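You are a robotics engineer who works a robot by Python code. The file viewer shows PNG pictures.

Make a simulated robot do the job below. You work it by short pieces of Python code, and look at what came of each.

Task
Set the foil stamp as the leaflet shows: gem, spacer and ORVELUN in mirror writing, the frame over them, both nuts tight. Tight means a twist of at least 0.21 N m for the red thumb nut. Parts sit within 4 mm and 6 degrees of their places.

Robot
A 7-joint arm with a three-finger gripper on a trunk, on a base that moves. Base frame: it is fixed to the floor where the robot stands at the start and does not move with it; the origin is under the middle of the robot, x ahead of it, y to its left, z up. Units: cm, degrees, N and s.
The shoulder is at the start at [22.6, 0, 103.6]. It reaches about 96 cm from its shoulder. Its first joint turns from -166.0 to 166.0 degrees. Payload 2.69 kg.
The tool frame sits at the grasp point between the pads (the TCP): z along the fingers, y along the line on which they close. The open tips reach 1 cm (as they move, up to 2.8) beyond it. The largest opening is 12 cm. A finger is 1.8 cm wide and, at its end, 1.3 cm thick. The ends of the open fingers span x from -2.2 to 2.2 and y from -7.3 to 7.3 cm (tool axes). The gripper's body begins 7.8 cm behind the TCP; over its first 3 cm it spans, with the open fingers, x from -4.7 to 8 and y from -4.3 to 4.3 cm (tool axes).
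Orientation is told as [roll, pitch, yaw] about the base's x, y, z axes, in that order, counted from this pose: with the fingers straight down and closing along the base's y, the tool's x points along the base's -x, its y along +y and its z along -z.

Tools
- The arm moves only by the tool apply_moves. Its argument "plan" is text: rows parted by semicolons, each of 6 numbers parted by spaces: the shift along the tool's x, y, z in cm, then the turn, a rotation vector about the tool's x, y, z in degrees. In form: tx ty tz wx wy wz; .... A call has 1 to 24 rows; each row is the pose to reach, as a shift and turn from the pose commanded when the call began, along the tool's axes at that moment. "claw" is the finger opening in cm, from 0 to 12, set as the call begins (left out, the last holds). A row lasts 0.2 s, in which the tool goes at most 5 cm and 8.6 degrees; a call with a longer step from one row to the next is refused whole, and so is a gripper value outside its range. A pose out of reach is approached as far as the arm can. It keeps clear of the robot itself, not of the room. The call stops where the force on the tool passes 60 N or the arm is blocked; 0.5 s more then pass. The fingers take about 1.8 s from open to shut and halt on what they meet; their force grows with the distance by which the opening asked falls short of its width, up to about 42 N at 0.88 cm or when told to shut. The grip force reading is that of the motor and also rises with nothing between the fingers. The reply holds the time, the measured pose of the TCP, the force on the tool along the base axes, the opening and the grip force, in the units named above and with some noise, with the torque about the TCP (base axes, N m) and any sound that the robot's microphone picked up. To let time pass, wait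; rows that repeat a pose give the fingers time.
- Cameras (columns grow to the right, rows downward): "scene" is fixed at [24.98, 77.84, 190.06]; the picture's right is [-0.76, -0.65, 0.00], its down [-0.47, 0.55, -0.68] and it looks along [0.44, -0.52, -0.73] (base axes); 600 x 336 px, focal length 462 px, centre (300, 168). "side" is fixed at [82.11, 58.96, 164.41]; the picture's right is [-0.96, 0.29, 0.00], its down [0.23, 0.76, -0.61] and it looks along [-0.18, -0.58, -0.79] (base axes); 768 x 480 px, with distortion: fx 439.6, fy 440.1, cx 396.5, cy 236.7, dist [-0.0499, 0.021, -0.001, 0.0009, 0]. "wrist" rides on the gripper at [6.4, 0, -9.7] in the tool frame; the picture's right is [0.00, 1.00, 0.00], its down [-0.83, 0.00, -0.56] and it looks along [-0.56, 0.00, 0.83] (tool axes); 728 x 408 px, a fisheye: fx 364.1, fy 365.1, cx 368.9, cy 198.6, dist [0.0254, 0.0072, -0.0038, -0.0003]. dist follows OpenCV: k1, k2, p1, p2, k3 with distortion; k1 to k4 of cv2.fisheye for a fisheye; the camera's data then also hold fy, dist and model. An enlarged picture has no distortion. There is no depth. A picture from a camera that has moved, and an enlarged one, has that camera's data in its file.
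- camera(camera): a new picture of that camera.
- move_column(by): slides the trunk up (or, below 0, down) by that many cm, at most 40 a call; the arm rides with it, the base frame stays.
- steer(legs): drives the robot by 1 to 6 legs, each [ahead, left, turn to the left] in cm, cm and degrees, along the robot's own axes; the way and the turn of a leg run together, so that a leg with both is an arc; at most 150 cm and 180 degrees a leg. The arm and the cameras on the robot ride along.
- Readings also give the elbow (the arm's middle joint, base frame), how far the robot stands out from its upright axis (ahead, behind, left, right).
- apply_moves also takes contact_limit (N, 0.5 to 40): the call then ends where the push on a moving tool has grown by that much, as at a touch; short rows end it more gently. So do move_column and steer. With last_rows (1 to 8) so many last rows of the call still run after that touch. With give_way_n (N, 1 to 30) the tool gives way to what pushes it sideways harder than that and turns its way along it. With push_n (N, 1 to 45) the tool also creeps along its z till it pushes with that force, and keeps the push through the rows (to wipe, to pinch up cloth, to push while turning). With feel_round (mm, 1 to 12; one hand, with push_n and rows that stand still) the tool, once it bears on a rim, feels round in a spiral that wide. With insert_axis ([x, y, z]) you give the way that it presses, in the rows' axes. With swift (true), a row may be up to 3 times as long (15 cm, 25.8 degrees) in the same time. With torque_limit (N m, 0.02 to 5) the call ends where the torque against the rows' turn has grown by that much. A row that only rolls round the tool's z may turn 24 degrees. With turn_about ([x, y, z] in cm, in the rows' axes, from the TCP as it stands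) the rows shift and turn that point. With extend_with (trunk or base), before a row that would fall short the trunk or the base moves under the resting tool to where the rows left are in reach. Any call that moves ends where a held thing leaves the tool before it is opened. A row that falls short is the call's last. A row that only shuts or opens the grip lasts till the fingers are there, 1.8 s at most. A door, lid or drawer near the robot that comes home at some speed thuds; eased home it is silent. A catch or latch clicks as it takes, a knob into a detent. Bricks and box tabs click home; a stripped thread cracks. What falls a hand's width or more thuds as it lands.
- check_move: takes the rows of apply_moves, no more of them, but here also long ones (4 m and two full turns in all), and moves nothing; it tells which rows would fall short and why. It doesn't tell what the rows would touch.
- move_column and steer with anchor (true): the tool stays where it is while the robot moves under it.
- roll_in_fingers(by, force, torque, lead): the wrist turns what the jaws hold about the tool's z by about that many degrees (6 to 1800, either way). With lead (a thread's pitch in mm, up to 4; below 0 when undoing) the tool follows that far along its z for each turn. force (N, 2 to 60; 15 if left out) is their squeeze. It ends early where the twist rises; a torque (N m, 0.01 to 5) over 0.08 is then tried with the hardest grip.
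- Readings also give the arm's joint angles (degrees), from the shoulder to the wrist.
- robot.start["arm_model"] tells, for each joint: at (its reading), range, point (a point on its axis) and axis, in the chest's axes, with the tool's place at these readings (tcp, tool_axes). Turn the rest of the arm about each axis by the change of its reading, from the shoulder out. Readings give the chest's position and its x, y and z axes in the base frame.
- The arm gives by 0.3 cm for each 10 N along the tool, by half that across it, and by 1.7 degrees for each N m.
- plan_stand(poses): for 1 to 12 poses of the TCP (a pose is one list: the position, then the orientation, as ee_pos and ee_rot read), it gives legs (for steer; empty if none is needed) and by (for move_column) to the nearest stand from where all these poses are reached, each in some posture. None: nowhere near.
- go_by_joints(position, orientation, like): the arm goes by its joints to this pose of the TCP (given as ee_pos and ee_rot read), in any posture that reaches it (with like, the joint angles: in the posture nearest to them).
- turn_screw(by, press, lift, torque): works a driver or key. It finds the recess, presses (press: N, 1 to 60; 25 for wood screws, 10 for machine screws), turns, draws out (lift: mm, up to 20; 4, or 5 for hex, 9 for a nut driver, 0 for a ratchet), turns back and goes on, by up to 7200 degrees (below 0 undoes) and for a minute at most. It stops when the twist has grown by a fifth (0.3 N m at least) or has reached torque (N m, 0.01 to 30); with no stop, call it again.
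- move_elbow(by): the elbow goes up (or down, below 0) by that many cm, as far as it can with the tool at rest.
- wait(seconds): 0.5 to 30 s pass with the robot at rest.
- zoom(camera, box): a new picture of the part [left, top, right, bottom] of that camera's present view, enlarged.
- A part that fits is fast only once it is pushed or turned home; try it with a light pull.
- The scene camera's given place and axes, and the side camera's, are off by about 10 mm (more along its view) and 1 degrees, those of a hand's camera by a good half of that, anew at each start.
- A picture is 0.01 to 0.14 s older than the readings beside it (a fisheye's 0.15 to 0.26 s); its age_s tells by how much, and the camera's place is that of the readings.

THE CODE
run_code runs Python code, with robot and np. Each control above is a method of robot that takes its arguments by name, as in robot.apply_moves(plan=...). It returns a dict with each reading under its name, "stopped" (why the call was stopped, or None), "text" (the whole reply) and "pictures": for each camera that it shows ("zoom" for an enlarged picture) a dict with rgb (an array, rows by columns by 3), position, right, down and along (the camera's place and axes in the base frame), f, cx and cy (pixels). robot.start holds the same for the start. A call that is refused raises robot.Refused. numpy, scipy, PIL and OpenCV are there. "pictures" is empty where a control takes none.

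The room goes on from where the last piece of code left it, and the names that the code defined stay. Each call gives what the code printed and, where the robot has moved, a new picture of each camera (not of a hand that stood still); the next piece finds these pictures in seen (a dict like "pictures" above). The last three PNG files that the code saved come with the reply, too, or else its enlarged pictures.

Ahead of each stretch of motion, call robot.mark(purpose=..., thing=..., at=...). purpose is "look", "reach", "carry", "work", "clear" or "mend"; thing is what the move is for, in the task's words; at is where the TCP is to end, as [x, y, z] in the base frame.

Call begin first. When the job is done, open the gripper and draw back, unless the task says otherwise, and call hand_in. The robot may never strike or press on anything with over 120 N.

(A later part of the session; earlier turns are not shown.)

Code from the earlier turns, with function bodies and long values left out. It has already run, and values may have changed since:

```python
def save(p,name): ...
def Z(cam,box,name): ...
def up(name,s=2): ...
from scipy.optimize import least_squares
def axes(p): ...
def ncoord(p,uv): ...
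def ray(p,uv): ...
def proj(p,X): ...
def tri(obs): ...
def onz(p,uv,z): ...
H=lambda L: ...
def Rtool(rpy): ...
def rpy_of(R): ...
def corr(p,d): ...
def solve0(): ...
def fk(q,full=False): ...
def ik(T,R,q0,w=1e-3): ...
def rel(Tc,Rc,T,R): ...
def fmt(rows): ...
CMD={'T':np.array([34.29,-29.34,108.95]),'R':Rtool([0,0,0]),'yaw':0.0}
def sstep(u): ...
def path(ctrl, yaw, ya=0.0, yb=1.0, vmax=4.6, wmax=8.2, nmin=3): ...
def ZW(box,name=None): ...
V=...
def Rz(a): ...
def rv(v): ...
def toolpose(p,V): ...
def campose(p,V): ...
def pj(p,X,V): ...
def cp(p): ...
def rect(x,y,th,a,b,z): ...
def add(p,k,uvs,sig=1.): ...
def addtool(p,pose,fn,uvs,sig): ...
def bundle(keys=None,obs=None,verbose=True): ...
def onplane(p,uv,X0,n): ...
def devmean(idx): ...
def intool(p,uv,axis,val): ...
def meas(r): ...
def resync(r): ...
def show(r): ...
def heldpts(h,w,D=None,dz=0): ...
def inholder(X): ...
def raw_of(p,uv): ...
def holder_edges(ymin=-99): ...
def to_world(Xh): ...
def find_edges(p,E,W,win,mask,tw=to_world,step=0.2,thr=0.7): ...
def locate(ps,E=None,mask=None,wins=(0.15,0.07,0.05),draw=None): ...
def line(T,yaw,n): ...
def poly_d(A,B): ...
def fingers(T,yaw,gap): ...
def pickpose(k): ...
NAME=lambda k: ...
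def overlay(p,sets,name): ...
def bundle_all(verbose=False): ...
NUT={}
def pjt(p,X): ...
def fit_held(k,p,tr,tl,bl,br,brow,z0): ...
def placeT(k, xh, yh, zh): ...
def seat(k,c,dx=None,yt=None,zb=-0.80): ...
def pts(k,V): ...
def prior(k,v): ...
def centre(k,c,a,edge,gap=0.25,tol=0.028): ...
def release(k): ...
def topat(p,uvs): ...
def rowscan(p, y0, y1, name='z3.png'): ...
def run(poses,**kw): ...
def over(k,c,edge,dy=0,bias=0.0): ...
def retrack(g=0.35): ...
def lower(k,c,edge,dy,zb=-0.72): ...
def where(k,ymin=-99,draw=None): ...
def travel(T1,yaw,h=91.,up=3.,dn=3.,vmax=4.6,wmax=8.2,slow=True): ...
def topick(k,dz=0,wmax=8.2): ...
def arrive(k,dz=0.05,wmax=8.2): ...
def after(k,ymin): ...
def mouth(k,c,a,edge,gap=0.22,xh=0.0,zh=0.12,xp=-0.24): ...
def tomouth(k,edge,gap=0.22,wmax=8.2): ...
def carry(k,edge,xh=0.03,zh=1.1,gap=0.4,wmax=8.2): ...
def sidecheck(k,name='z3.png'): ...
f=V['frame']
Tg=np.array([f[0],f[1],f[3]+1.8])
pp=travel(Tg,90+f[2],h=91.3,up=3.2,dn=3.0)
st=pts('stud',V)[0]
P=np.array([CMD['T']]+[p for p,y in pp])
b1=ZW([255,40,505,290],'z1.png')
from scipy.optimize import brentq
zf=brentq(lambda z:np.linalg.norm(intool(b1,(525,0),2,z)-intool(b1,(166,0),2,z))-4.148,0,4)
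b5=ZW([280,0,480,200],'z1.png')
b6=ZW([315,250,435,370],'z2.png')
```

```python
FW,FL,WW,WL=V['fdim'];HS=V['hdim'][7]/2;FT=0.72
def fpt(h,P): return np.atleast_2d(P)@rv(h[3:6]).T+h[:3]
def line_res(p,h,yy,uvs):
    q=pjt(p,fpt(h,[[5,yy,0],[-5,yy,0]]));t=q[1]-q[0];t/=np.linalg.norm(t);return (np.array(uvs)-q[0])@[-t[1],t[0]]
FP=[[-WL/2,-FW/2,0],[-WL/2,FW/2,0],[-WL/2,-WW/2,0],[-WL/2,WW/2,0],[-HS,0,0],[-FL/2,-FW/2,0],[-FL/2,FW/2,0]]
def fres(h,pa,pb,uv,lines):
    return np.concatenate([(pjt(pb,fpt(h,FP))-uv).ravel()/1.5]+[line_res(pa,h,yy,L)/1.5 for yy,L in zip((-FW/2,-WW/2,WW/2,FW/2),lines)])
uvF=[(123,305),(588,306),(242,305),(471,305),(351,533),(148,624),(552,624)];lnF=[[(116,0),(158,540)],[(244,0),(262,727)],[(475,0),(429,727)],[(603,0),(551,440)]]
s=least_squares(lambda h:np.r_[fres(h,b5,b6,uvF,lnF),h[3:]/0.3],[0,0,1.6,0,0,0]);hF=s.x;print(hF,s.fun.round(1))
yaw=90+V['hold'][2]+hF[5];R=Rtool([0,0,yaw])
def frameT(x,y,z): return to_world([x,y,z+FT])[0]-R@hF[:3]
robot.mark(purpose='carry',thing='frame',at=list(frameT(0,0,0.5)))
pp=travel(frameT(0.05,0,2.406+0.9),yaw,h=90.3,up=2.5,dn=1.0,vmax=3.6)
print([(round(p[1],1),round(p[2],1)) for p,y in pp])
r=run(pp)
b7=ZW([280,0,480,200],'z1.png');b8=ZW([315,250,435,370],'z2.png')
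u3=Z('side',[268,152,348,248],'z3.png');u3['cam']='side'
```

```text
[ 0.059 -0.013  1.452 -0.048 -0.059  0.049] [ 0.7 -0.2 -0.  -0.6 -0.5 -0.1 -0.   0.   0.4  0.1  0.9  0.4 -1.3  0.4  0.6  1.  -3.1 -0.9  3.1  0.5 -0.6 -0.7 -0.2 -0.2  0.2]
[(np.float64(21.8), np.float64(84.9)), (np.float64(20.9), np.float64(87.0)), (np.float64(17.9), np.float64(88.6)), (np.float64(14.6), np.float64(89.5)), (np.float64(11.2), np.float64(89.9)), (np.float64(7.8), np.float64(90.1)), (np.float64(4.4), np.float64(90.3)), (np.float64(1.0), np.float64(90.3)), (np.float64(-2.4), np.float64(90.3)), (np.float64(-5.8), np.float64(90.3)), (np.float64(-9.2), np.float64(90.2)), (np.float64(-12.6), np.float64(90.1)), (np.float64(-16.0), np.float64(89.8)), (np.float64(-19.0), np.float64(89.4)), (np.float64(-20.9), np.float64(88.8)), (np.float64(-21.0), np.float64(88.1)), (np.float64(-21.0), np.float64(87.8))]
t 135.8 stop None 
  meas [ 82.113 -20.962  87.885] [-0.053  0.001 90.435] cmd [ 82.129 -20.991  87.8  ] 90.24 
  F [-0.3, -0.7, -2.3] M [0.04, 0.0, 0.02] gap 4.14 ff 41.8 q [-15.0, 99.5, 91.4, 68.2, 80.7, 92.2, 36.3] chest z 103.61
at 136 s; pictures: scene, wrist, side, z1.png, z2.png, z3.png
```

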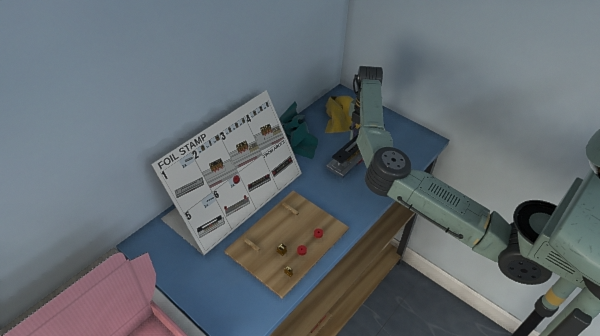

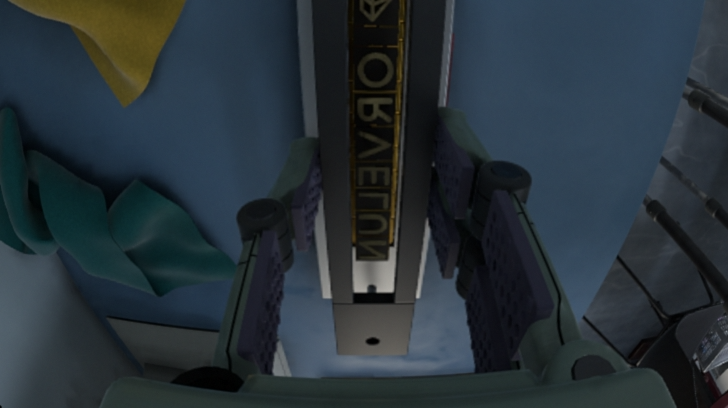

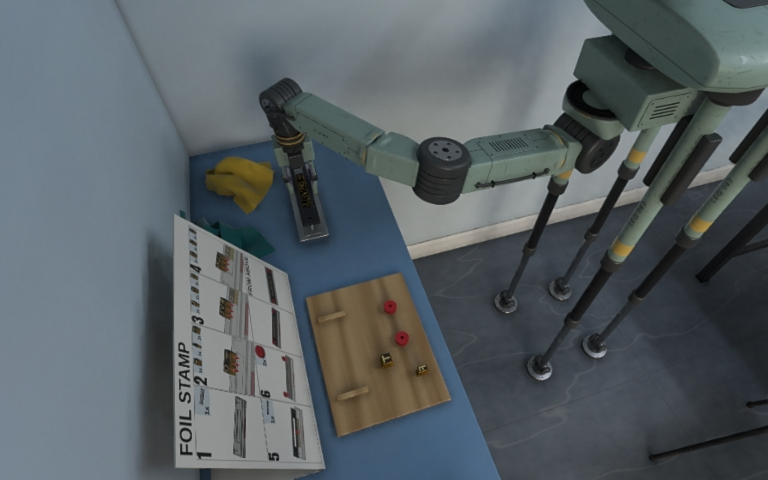

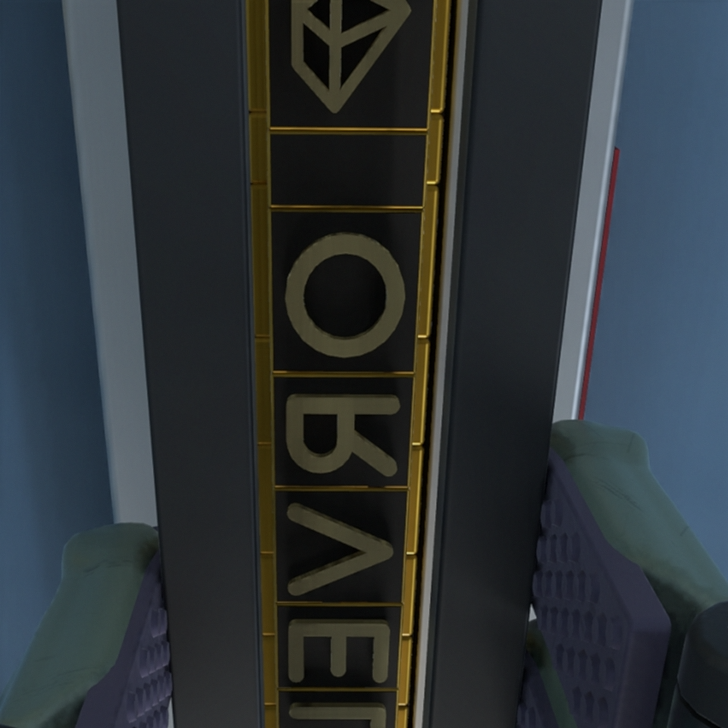

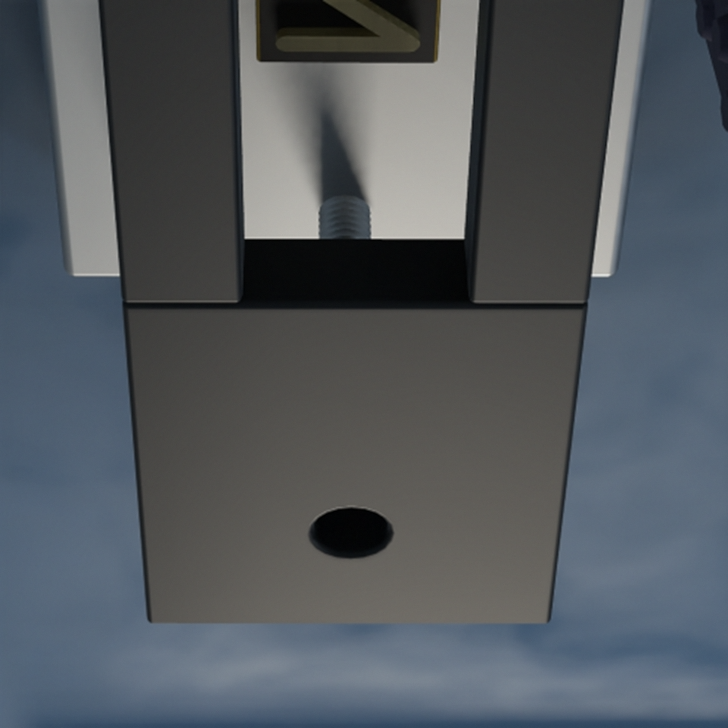

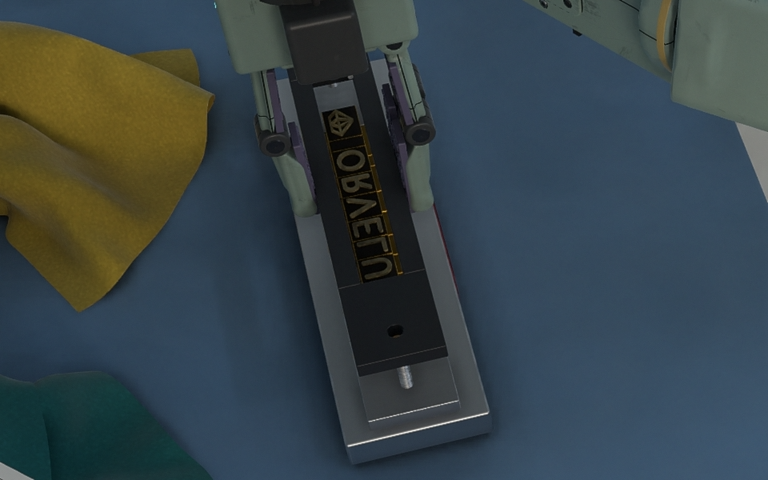

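```python
def locate_pts(idx,P,L=()):
    key='dev%d'%idx;m=devmean(idx)
    def res(x):
        W=dict(V);W[key]=x;r_=[(x-m-[-.05,-.03,-.12,0,0,0])/[.08,.08,.08,.15,.1,.2]]
        for p,X,uv,ax in P: r_.append(((pj(p,to_world(X),W)-uv)*ax).ravel()/1.5)
        for p,A,B,uvs in L:
            q=pj(p,to_world([A,B]),W);t=q[1]-q[0];t/=np.linalg.norm(t);r_.append((np.array(uvs)-q[0])@[-t[1],t[0]]/2)
        return np.concatenate(r_)
    s=least_squares(res,m);V[key]=s.x;print('dev',s.x,'prior',m,'res',s.fun[6:].round(1))
bw,bl=V['hdim'][4]/2,V['hdim'][5]/2
locate_pts(b7['idx'],[(b8,[[bw,bl,-.82],[-bw,bl,-.82],[.92,6.98,1.52],[-.85,6.98,1.52]],[(65,278),(616,278),(256,63),(437,62)],[1,1]),
  (b7,[[0.035,y_,1.52] for y_ in(-5.0,-2.30,-0.81,0.885,2.27)],[(348,129),(343,373),(341,488),(339,604),(338,689)],[.5,.6])],
  [(b7,[bw,-6,-.82],[bw,0,-.82],[(60,0),(115,523)]),(b7,[-bw,-6,-.82],[-bw,0,-.82],[(635,0),(578,420)])])
def frame_where(p):
    T,R=toolpose(p,V);Xw=fpt(hF,[[HS,0,FT],[-HS,0,FT]])@R.T+T;print('holes (bottom) in holder',inholder(Xw)-[[0,-HS,0],[0,HS,0]]);return T,R,inholder(Xw)-[[0,-HS,0],[0,HS,0]]
T,R,hh=frame_where(b7)
u3=Z('side',[292,205,340,245],'z1.png');u3['cam']='side'
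u4=Z('scene',[322,145,366,180],'z2.png');u4['cam']='scene'
for u,n in((u3,'z1.png'),(u4,'z2.png')):
    u['rgb']=np.clip(u['rgb']*1.8,0,255).astype(np.uint8);overlay(u,[fpt(hF,FP)@R.T+T,pts('hplate',V)],n)
```

```text
dev [-0.056  0.093  0.004  0.185 -0.025  0.17 ] prior [-0.012  0.032  0.087 -0.001 -0.053  0.195] res [ 0.7 -0.4 -0.5  0.6  0.6 -0.1 -0.4  1.  -0.1 -0.7  0.   0.1 -0.  -0.1 -0.1 -0.2 -0.3 -0.3  1.3 -0.2 -0.9 -0.7]
holes (bottom) in holder [[ 0.027  0.101  3.263]
 [-0.038  0.101  3.355]]
at 136 s; pictures: z1.png, z2.png
```

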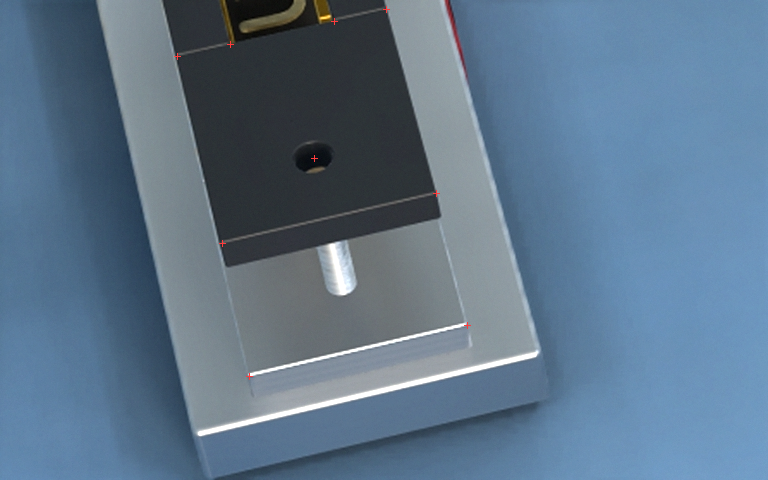

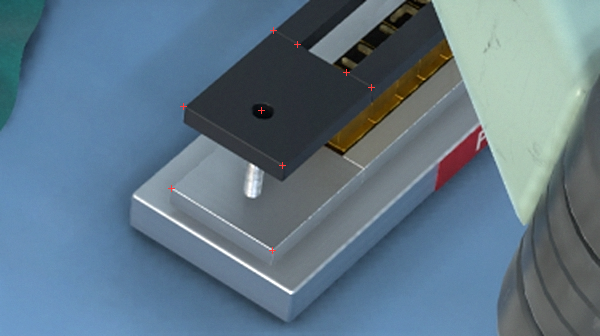

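```python
T=CMD['T'].copy();y=CMD['yaw'];z0=hh[:,2].mean()
zs=[3.05,2.75,2.5,2.25,1.95,1.65,1.4,1.1,0.85,0.68]
r=run([(T+[0.03*min(1,(i+1)/2),-0.07*min(1,(i+1)/2),z-z0],y-0.1) for i,z in enumerate(zs)],contact_limit=6)
b7=ZW([280,0,480,200],'z1.png');b8=ZW([315,250,435,370],'z2.png')
u4=Z('scene',[322,145,366,180],'z3.png');u4['cam']='scene'
```

```text
t 138.0 stop None 
  meas [ 82.11  -21.068  85.421] [-0.102  0.109 90.25 ] cmd [ 82.159 -21.061  85.171] 90.14 
  F [0.2, -1.2, 4.0] M [0.03, 0.1, 0.05] gap 4.14 ff 41.7 q [-15.1, 97.7, 92.6, 69.0, 81.9, 90.2, 36.0] chest z 103.62
at 138 s; pictures: scene, wrist, side, z1.png, z2.png, z3.png
```

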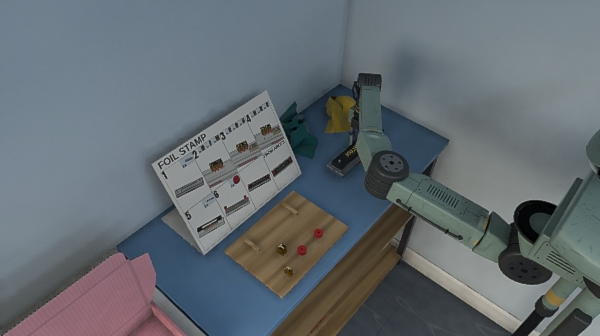

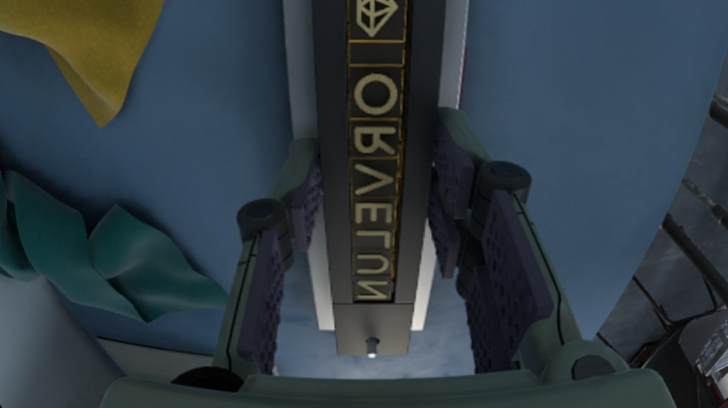

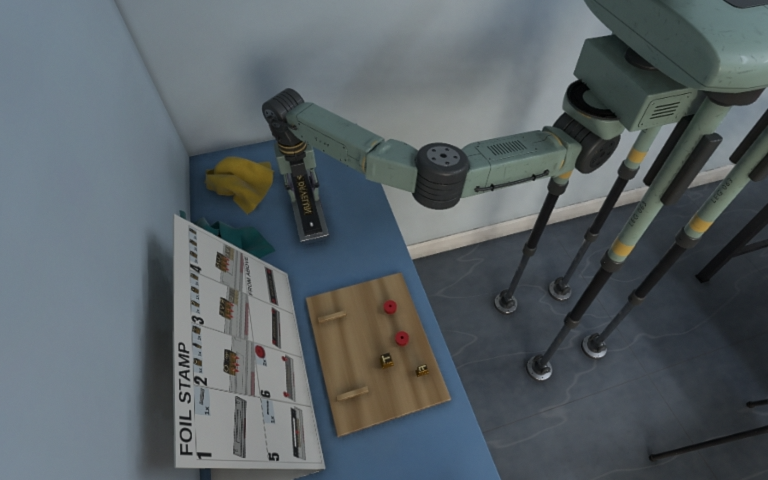

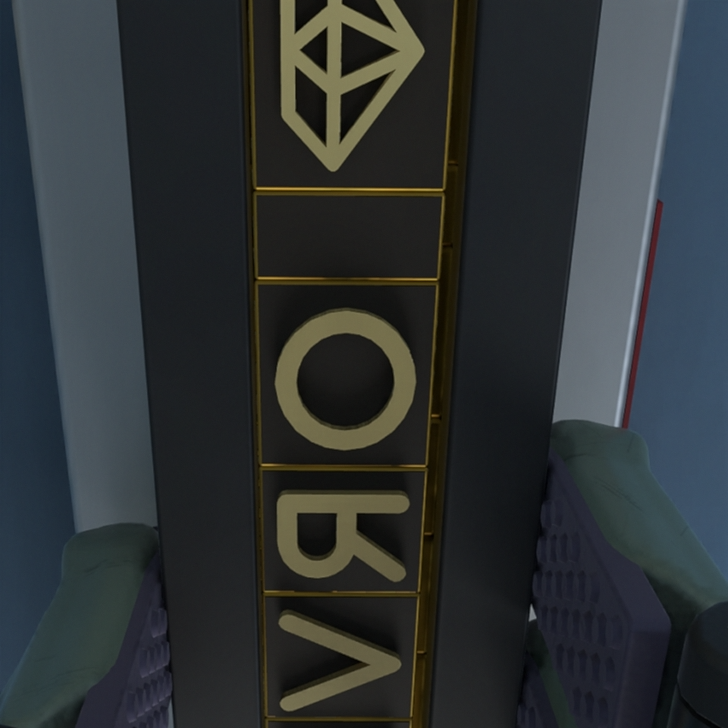

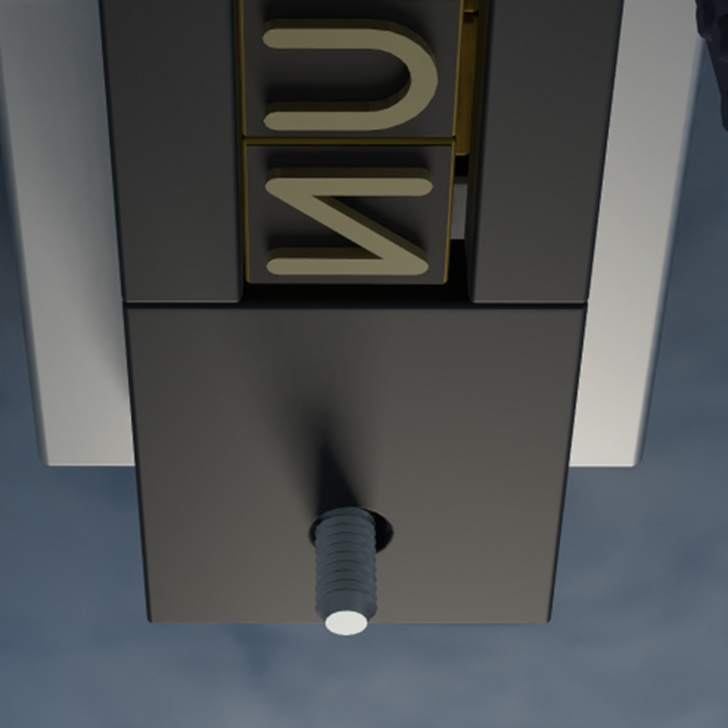

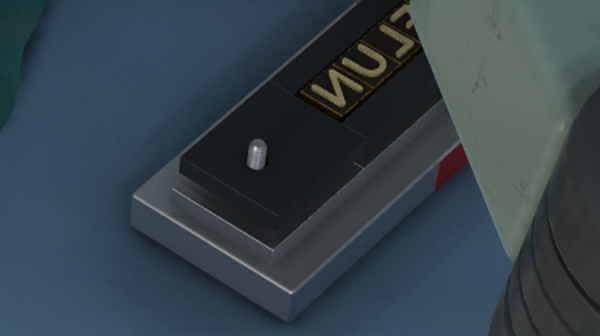

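```python
robot.mark(purpose='clear',thing='frame',at=list(CMD['T']+[0,0,0.15]))
r=run([(CMD['T']+[0.03,0,0.15],CMD['yaw'])]*2,claw=5.0)
b7=ZW([280,0,480,200],'z1.png');b8=ZW([315,250,435,370],'z2.png')
u4=Z('scene',[322,145,366,180],'z3.png');u4['cam']='scene'
u4['rgb']=np.clip(u4['rgb']*1.8,0,255).astype(np.uint8);overlay(u4,[to_world(rect(0,0,0,FW,FL,FT)),pts('hplate',V)],'z3.png')
```

```text
t 138.7 stop None 
  meas [ 82.088 -20.997  85.38 ] [-0.218  0.097 90.353] cmd [ 82.189 -21.061  85.321] 90.14 
  F [0.1, -0.8, 0.8] M [0.0, 0.02, 0.01] gap 5.0 ff 0.0 q [-15.3, 97.7, 92.6, 69.3, 82.0, 90.1, 35.8] chest z 103.61
at 139 s; pictures: scene, wrist, side, z1.png, z2.png, z3.png
```

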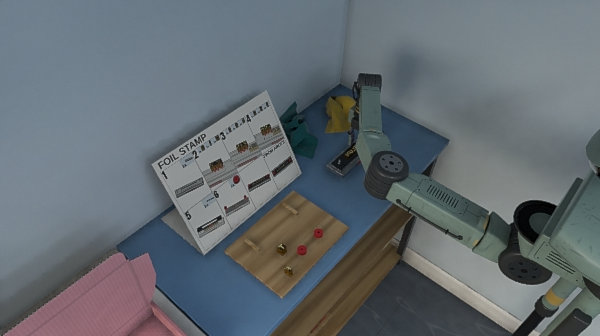

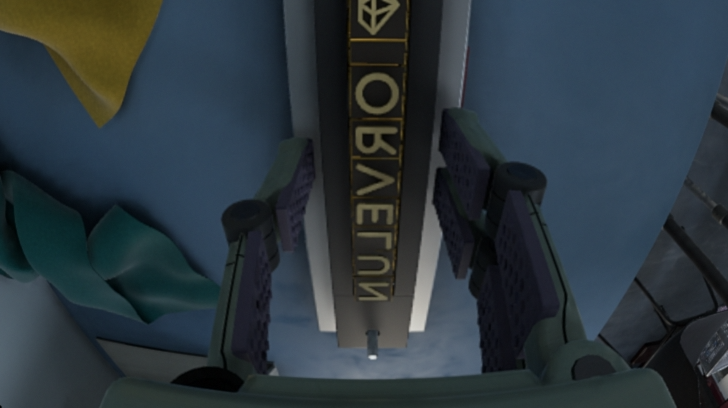

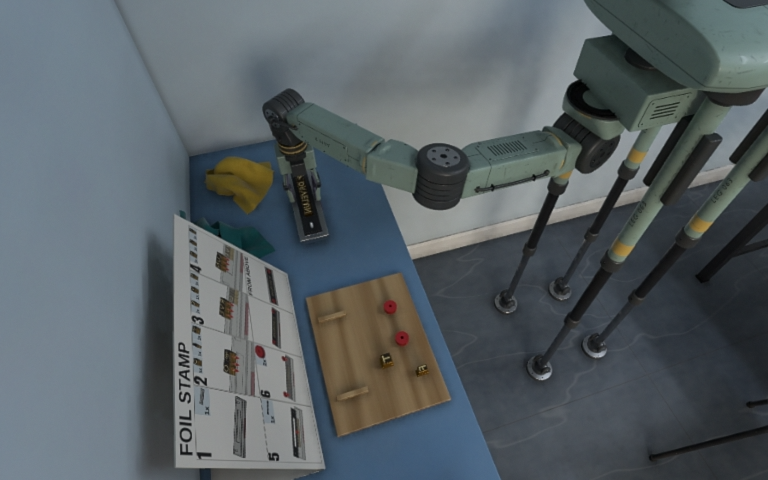

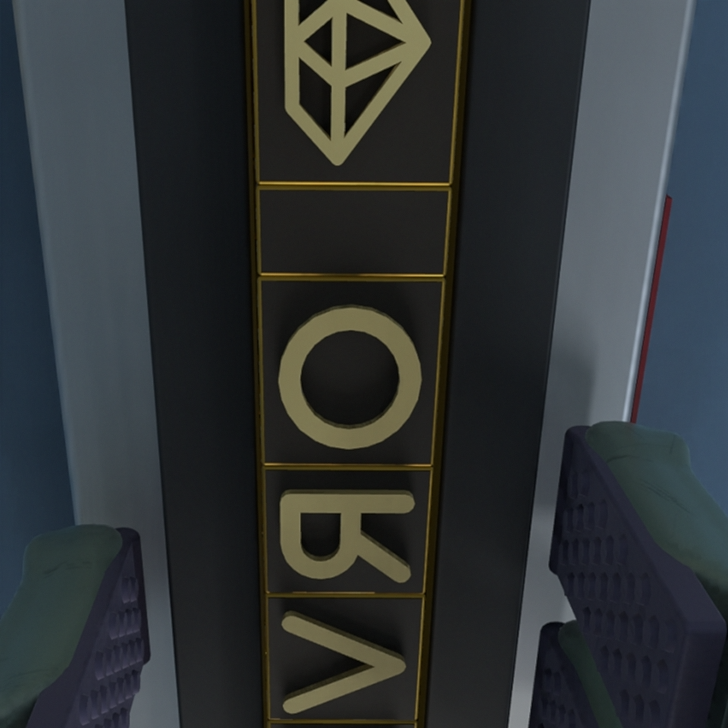

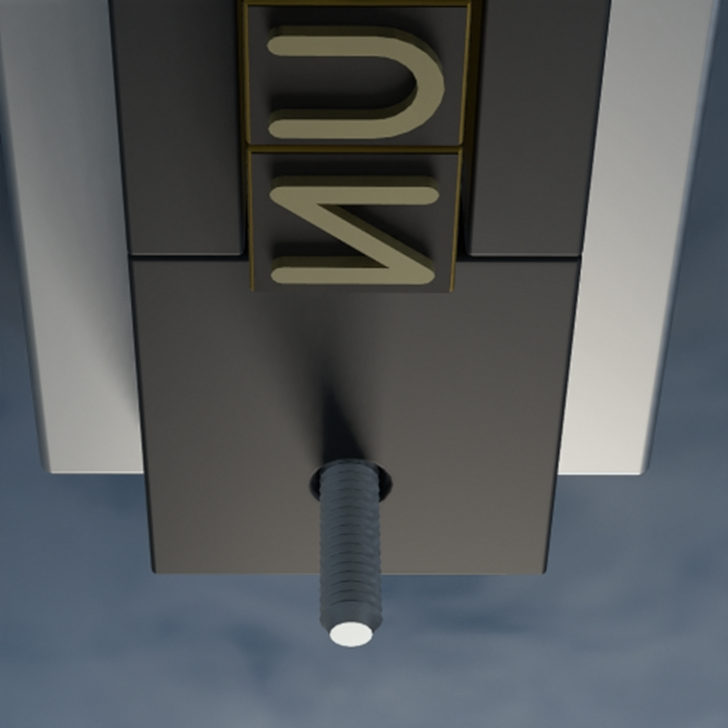

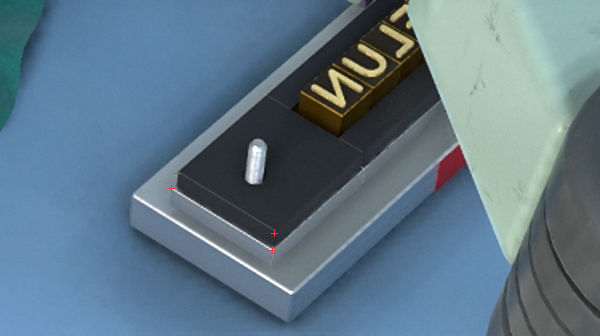

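```python
print(V['nut1'],V['nut2'],V['znut'],NUT)
Tg=np.r_[V['nut1'],V['znut'][0]+1.7];yaw=NUT['nut1']+15+180
robot.mark(purpose='reach',thing='red thumb nut',at=list(Tg))
pp=travel(Tg,yaw,h=91,up=2.8,dn=3.0)
P=np.array([CMD['T']]+[p for p,y in pp])
print(len(pp),min(Q[2]-2.95-st[2] for A,B in zip(P[:-1],P[1:]) for t in np.linspace(0,1,8) for Q in [A+t*(B-A)] if np.linalg.norm(Q[:2]-st[:2])<5))
print(robot.check_move(plan=fmt([rel(CMD['T'],CMD['R'],T,Rtool([0,0,y])) for T,y in pp[::2]+[pp[-1],(to_world([0,-HS,8])[0],265)]]))['text'])
r=run(pp)
b1=ZW([290,70,460,240],'z1.png');V['dev%d'%b1['idx']]=devmean(b1['idx']);print(pj(b1,pts('nut1',V),V),pjt(b1,[0,0,1.65]))
u3=Z('side',[268,152,348,248],'z3.png')
```

```text
[70.155 14.905] [69.934 22.481] [82.068] {'nut2': np.float64(-6.8777081403736675), 'nut1': np.float64(-10.354526135325745)}
16 2.7573405837157736
every row is in reach
t 142.1 stop None 
  meas [70.063 15.013 83.684] [   0.157    0.225 -175.619] cmd [70.155 14.905 83.768] 184.65 
  F [-0.4, 1.3, -0.3] M [0.03, -0.04, -0.02] gap 5.0 ff 0.0 q [-69.7, 102.1, 94.1, 104.1, 79.2, 82.9, -37.7] chest z 103.56
[[381.696 447.143]] [[369.803 452.448]]
at 142 s; pictures: scene, wrist, side, z1.png, z3.png
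```

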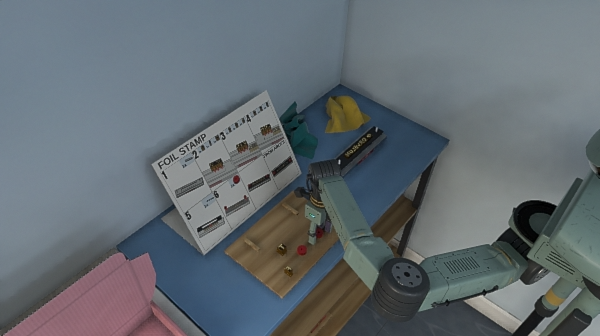

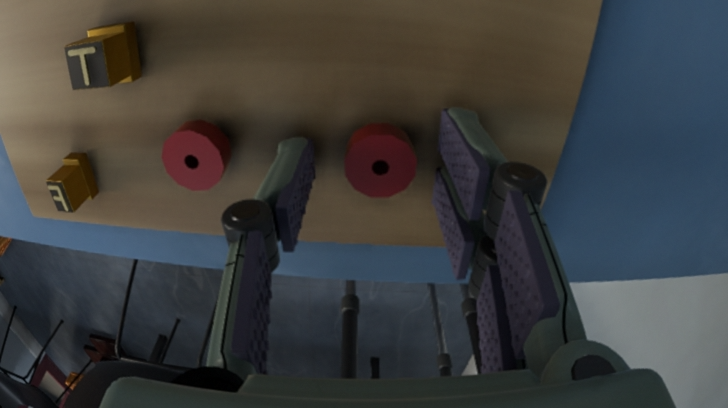

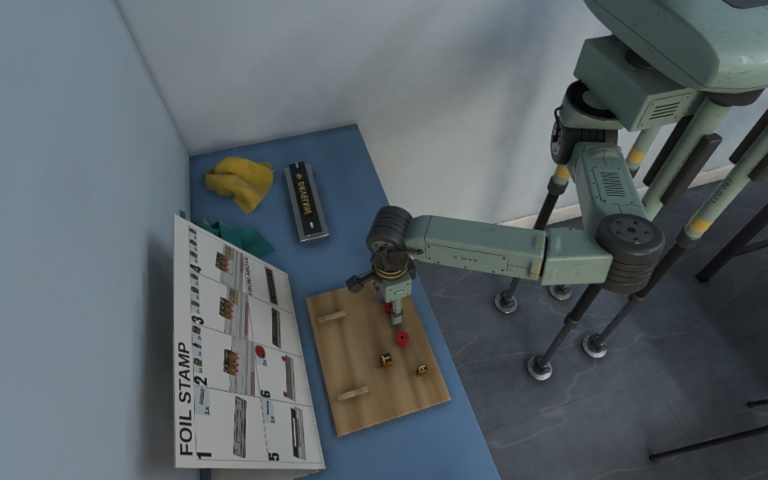

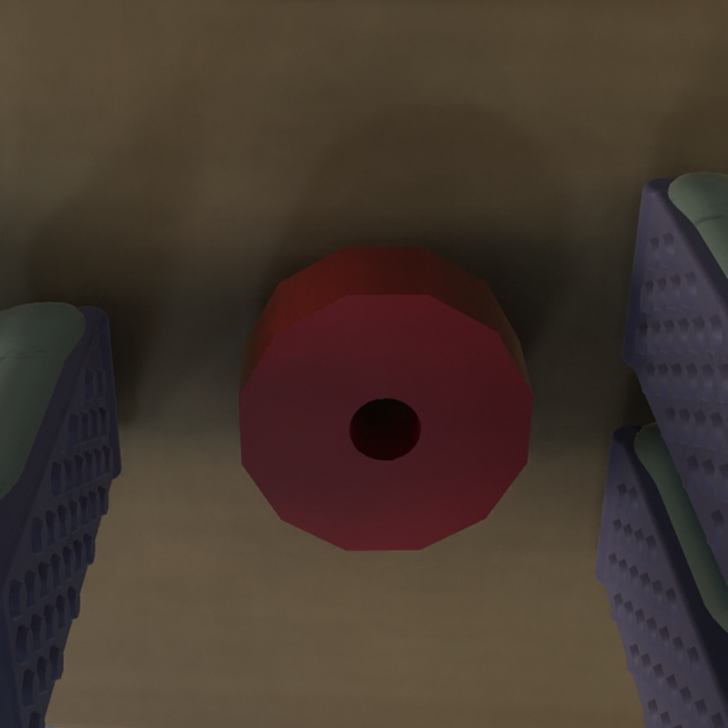

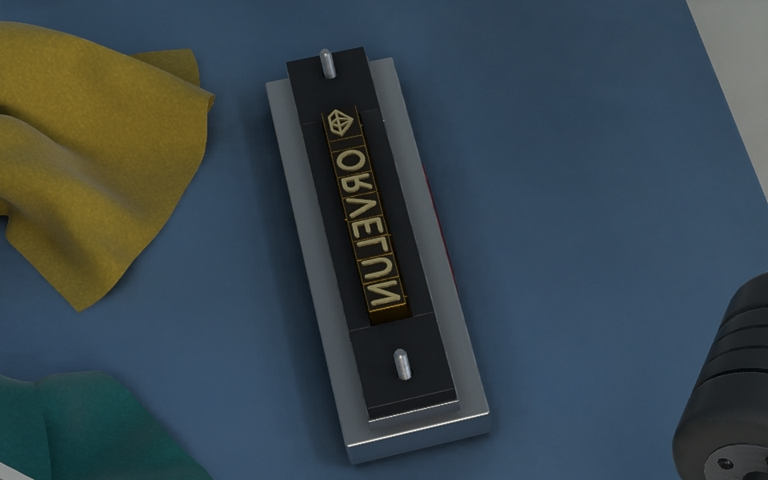

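```python
def nutpts(h,Rn=1.40,dz=0):
    a=np.radians(15+30*np.arange(12));return np.c_[Rn*np.cos(a),Rn*np.sin(a),np.full(12,dz)]@rv(h[3:6]).T+h[:3]
def fit_nut(p,uvs,hole,brow=None,z0=1.6):
    uvs=np.array(uvs,float);h0=np.array([0,0,z0,0,0,0.]);q=pjt(p,nutpts(h0));off=np.array(hole)-pjt(p,h0[:3])[0];ii=[np.argmin(np.linalg.norm(q+off-u,axis=1)) for u in uvs]
    def res(x):
        r_=[(pjt(p,nutpts(x))[ii]-uvs).ravel()/1.5,(pjt(p,x[:3])[0]-hole)/1.5,x[3:5]/1.0,[(x[2]-z0)/.15,(x[6]-1.53)/0.05]]
        if brow: r_.append([(pjt(p,nutpts(x,dz=x[6]))[[0,11],1].mean()-brow)/1.5])
        return np.concatenate(r_)
    s=least_squares(res,np.r_[h0,1.53]);print('nut',s.x,'rms',np.sqrt((s.fun**2).mean()));return s.x
hn=fit_nut(b1,[(346,295),(429,295),(499,335),(532,397),(527,463),(486,518),(421,549),(347,550),(282,521),(242,465),(239,399),(276,336)],(385,430),247)
T=CMD['T']+CMD['R']@np.r_[hn[:2],0]
r=run([(T,CMD['yaw']-hn[5])]*2,claw=3.6)
b1=ZW([290,70,460,240],'z1.png')
```

```text
nut [ 0.128  0.149  1.832  0.155 -0.72  -0.506  1.312] rms 1.2728825461003122
t 142.7 stop None 
  meas [70.207 14.912 83.653] [   0.122    0.179 -175.104] cmd [70.295 14.767 83.768] 185.15 
  F [0.3, -0.7, 0.3] M [-0.01, -0.01, 0.02] gap 3.57 ff 0.1 q [-69.4, 102.1, 94.2, 103.9, 79.2, 82.9, -38.3] chest z 103.56
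at 143 s; pictures: scene, wrist, side, z1.png
```

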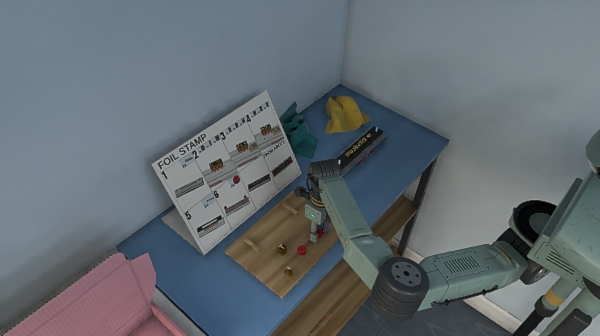

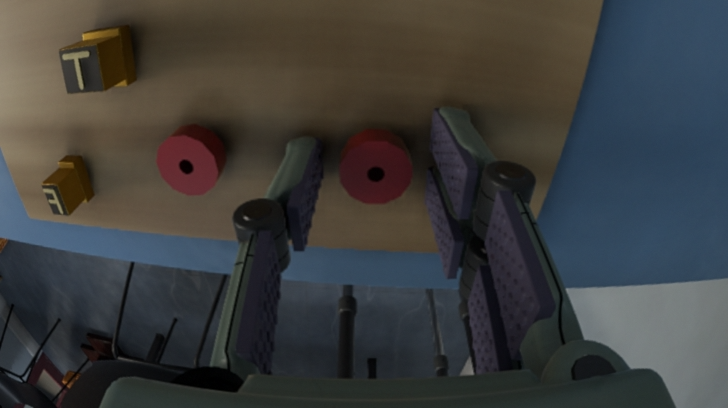

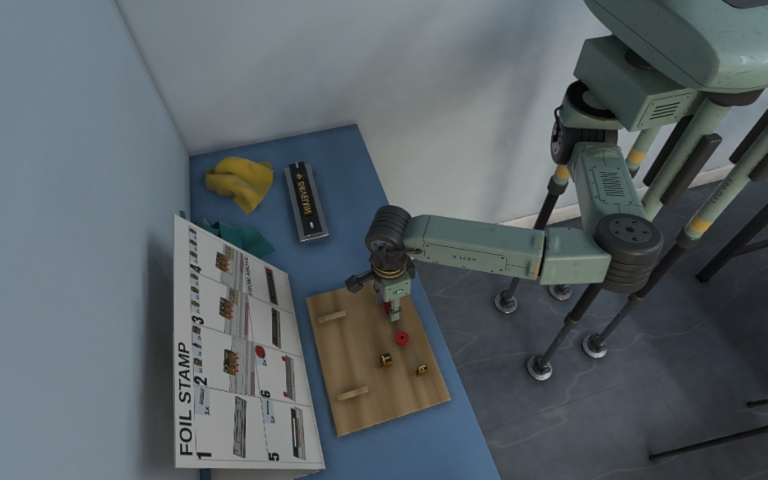

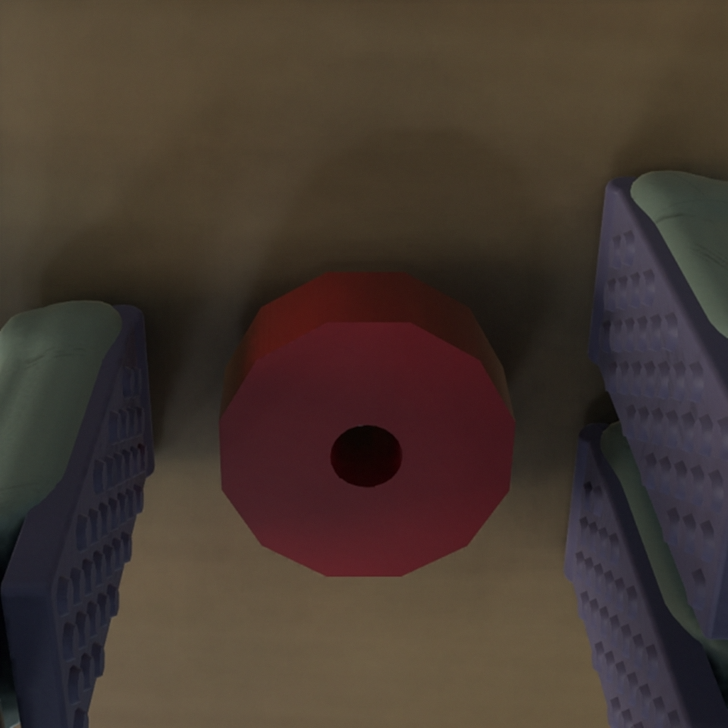

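```python
def fit_nut(p,uvs,hole,brow=None,z0=1.6):
    uvs=np.array(uvs,float);h0=np.array([0,0,z0,0,0,0.]);q=pjt(p,nutpts(h0));off=np.array(hole)-pjt(p,h0[:3])[0];ii=[np.argmin(np.linalg.norm(q+off-u,axis=1)) for u in uvs]
    def res(x):
        r_=[(pjt(p,nutpts(x))[ii]-uvs).ravel()/1.5,(pjt(p,x[:3])[0]-hole)/1.5,x[3:5]/1.0,[(x[2]-z0)/.15,(x[6]-1.1)/0.3]]
        if brow: r_.append([(pjt(p,nutpts(x,dz=x[6]))[[0,11],1].mean()-brow)/1.5])
        return np.concatenate(r_)
    s=least_squares(res,np.r_[h0,1.1]);print('nut',s.x,'rms',np.sqrt((s.fun**2).mean()));return s.x
hn=fit_nut(b1,[(329,322),(412,322),(482,362),(515,424),(510,490),(469,545),(403,576),(328,576),(262,546),(222,490),(220,425),(258,362)],(366,456),272)
r=run([(CMD['T'],CMD['yaw'])],claw=1.6)
b5=ZW([290,70,460,240],'z1.png')
u4=Z('scene',[290,241,316,259],'z3.png')
```

```text
nut [ 0.03  -0.026  1.514  0.508  0.311  0.12   1.107] rms 0.6031921487979097
t 143.7 stop None 
  meas [70.159 14.942 83.679] [   0.03     0.2   -175.001] cmd [70.295 14.767 83.768] 185.15 
  F [0.5, 0.6, -0.1] M [-0.01, 0.05, 0.04] gap 2.66 ff 38.4 q [-69.5, 102.2, 94.2, 104.0, 79.2, 82.9, -38.4] chest z 103.56
    mean force : [0.17, 0.02, 0.21]
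at 144 s; pictures: scene, wrist, side, z1.png, z3.png
```

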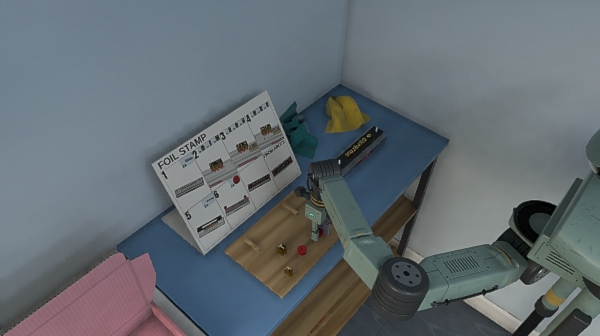

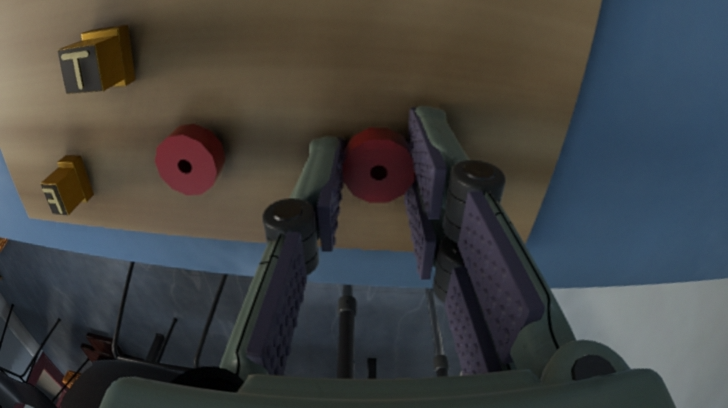

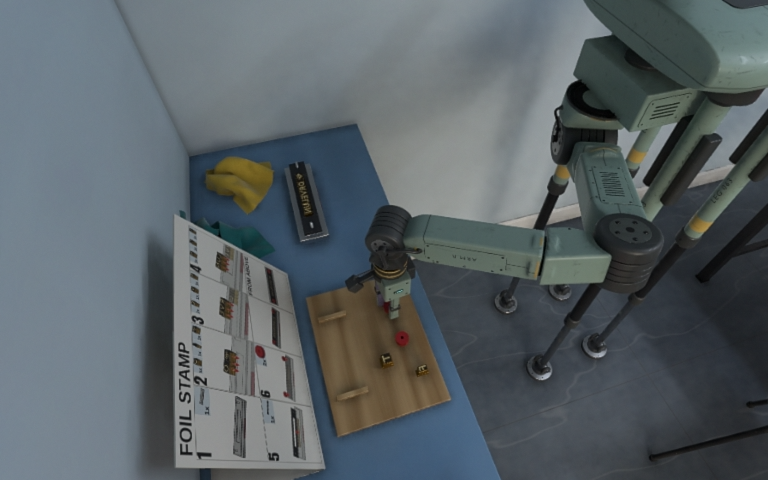

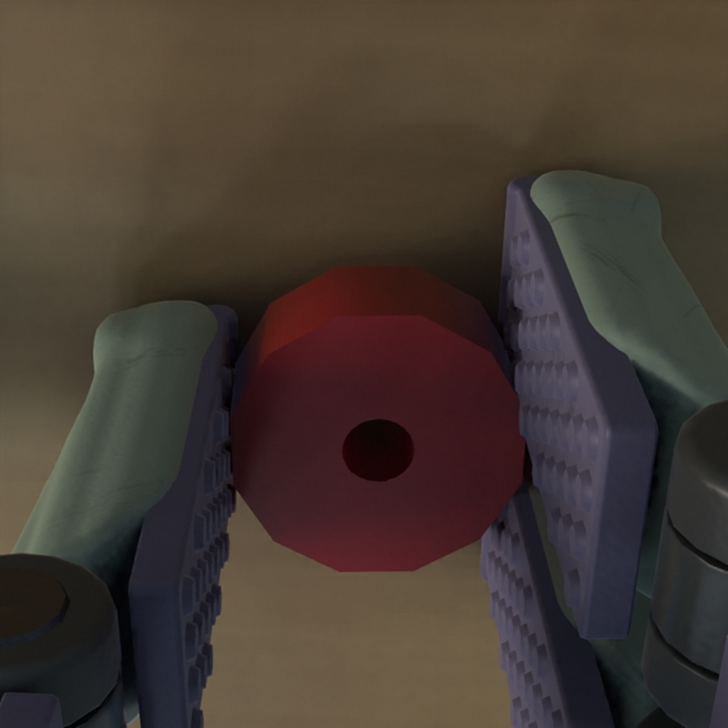

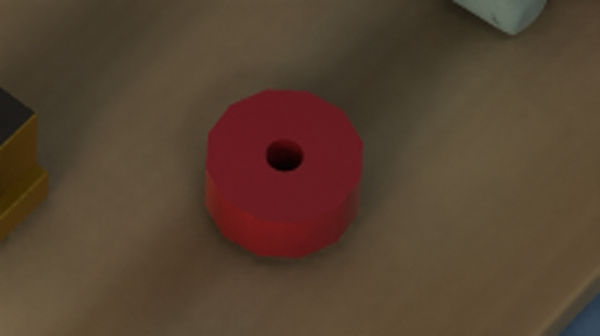

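```python
hn=fit_nut(b5,[(341,316),(425,316),(494,357),(526,418),(521,485),(480,539),(414,571),(340,572),(274,542),(234,486),(232,420),(270,357)],(378,450),266,1.5)
NH=1.54
def nutT(sy,z,yaw,dx=0,dy=0):
    return to_world([dx,sy*HS+dy,z])[0]-Rtool([0,0,yaw])@(hn[:3]+[0,0,NH])
yaw=270.2
robot.mark(purpose='carry',thing='red thumb nut',at=list(nutT(-1,2.2,yaw)))
pp=travel(nutT(-1,2.406+0.9,yaw),yaw,h=91.3,up=2.5,dn=1.0,vmax=4.2)
print(len(pp),robot.check_move(plan=fmt([rel(CMD['T'],CMD['R'],T,Rtool([0,0,y])) for T,y in pp]))['text'])
r=run(pp)
b7=ZW([290,70,460,240],'z1.png');b8=ZW([290,0,460,130],'z2.png')
u3=Z('side',[278,148,324,190],'z3.png');u3['cam']='side'
```

```text
nut [0.065 0.084 1.549 0.814 0.106 0.041 1.135] rms 0.7200657655239907
16 every row is in reach
t 147.3 stop None 
  meas [ 81.968 -31.852  88.96 ] [  0.057  -0.127 -89.795] cmd [ 82.045 -31.907  88.717] 270.2 
  F [0.1, 0.8, 0.3] M [-0.02, -0.02, 0.01] gap 2.66 ff 38.0 q [3.0, 104.7, 103.4, 51.4, 70.2, 88.9, -142.7] chest z 103.56
at 147 s; pictures: scene, wrist, side, z1.png, z2.png, z3.png
```

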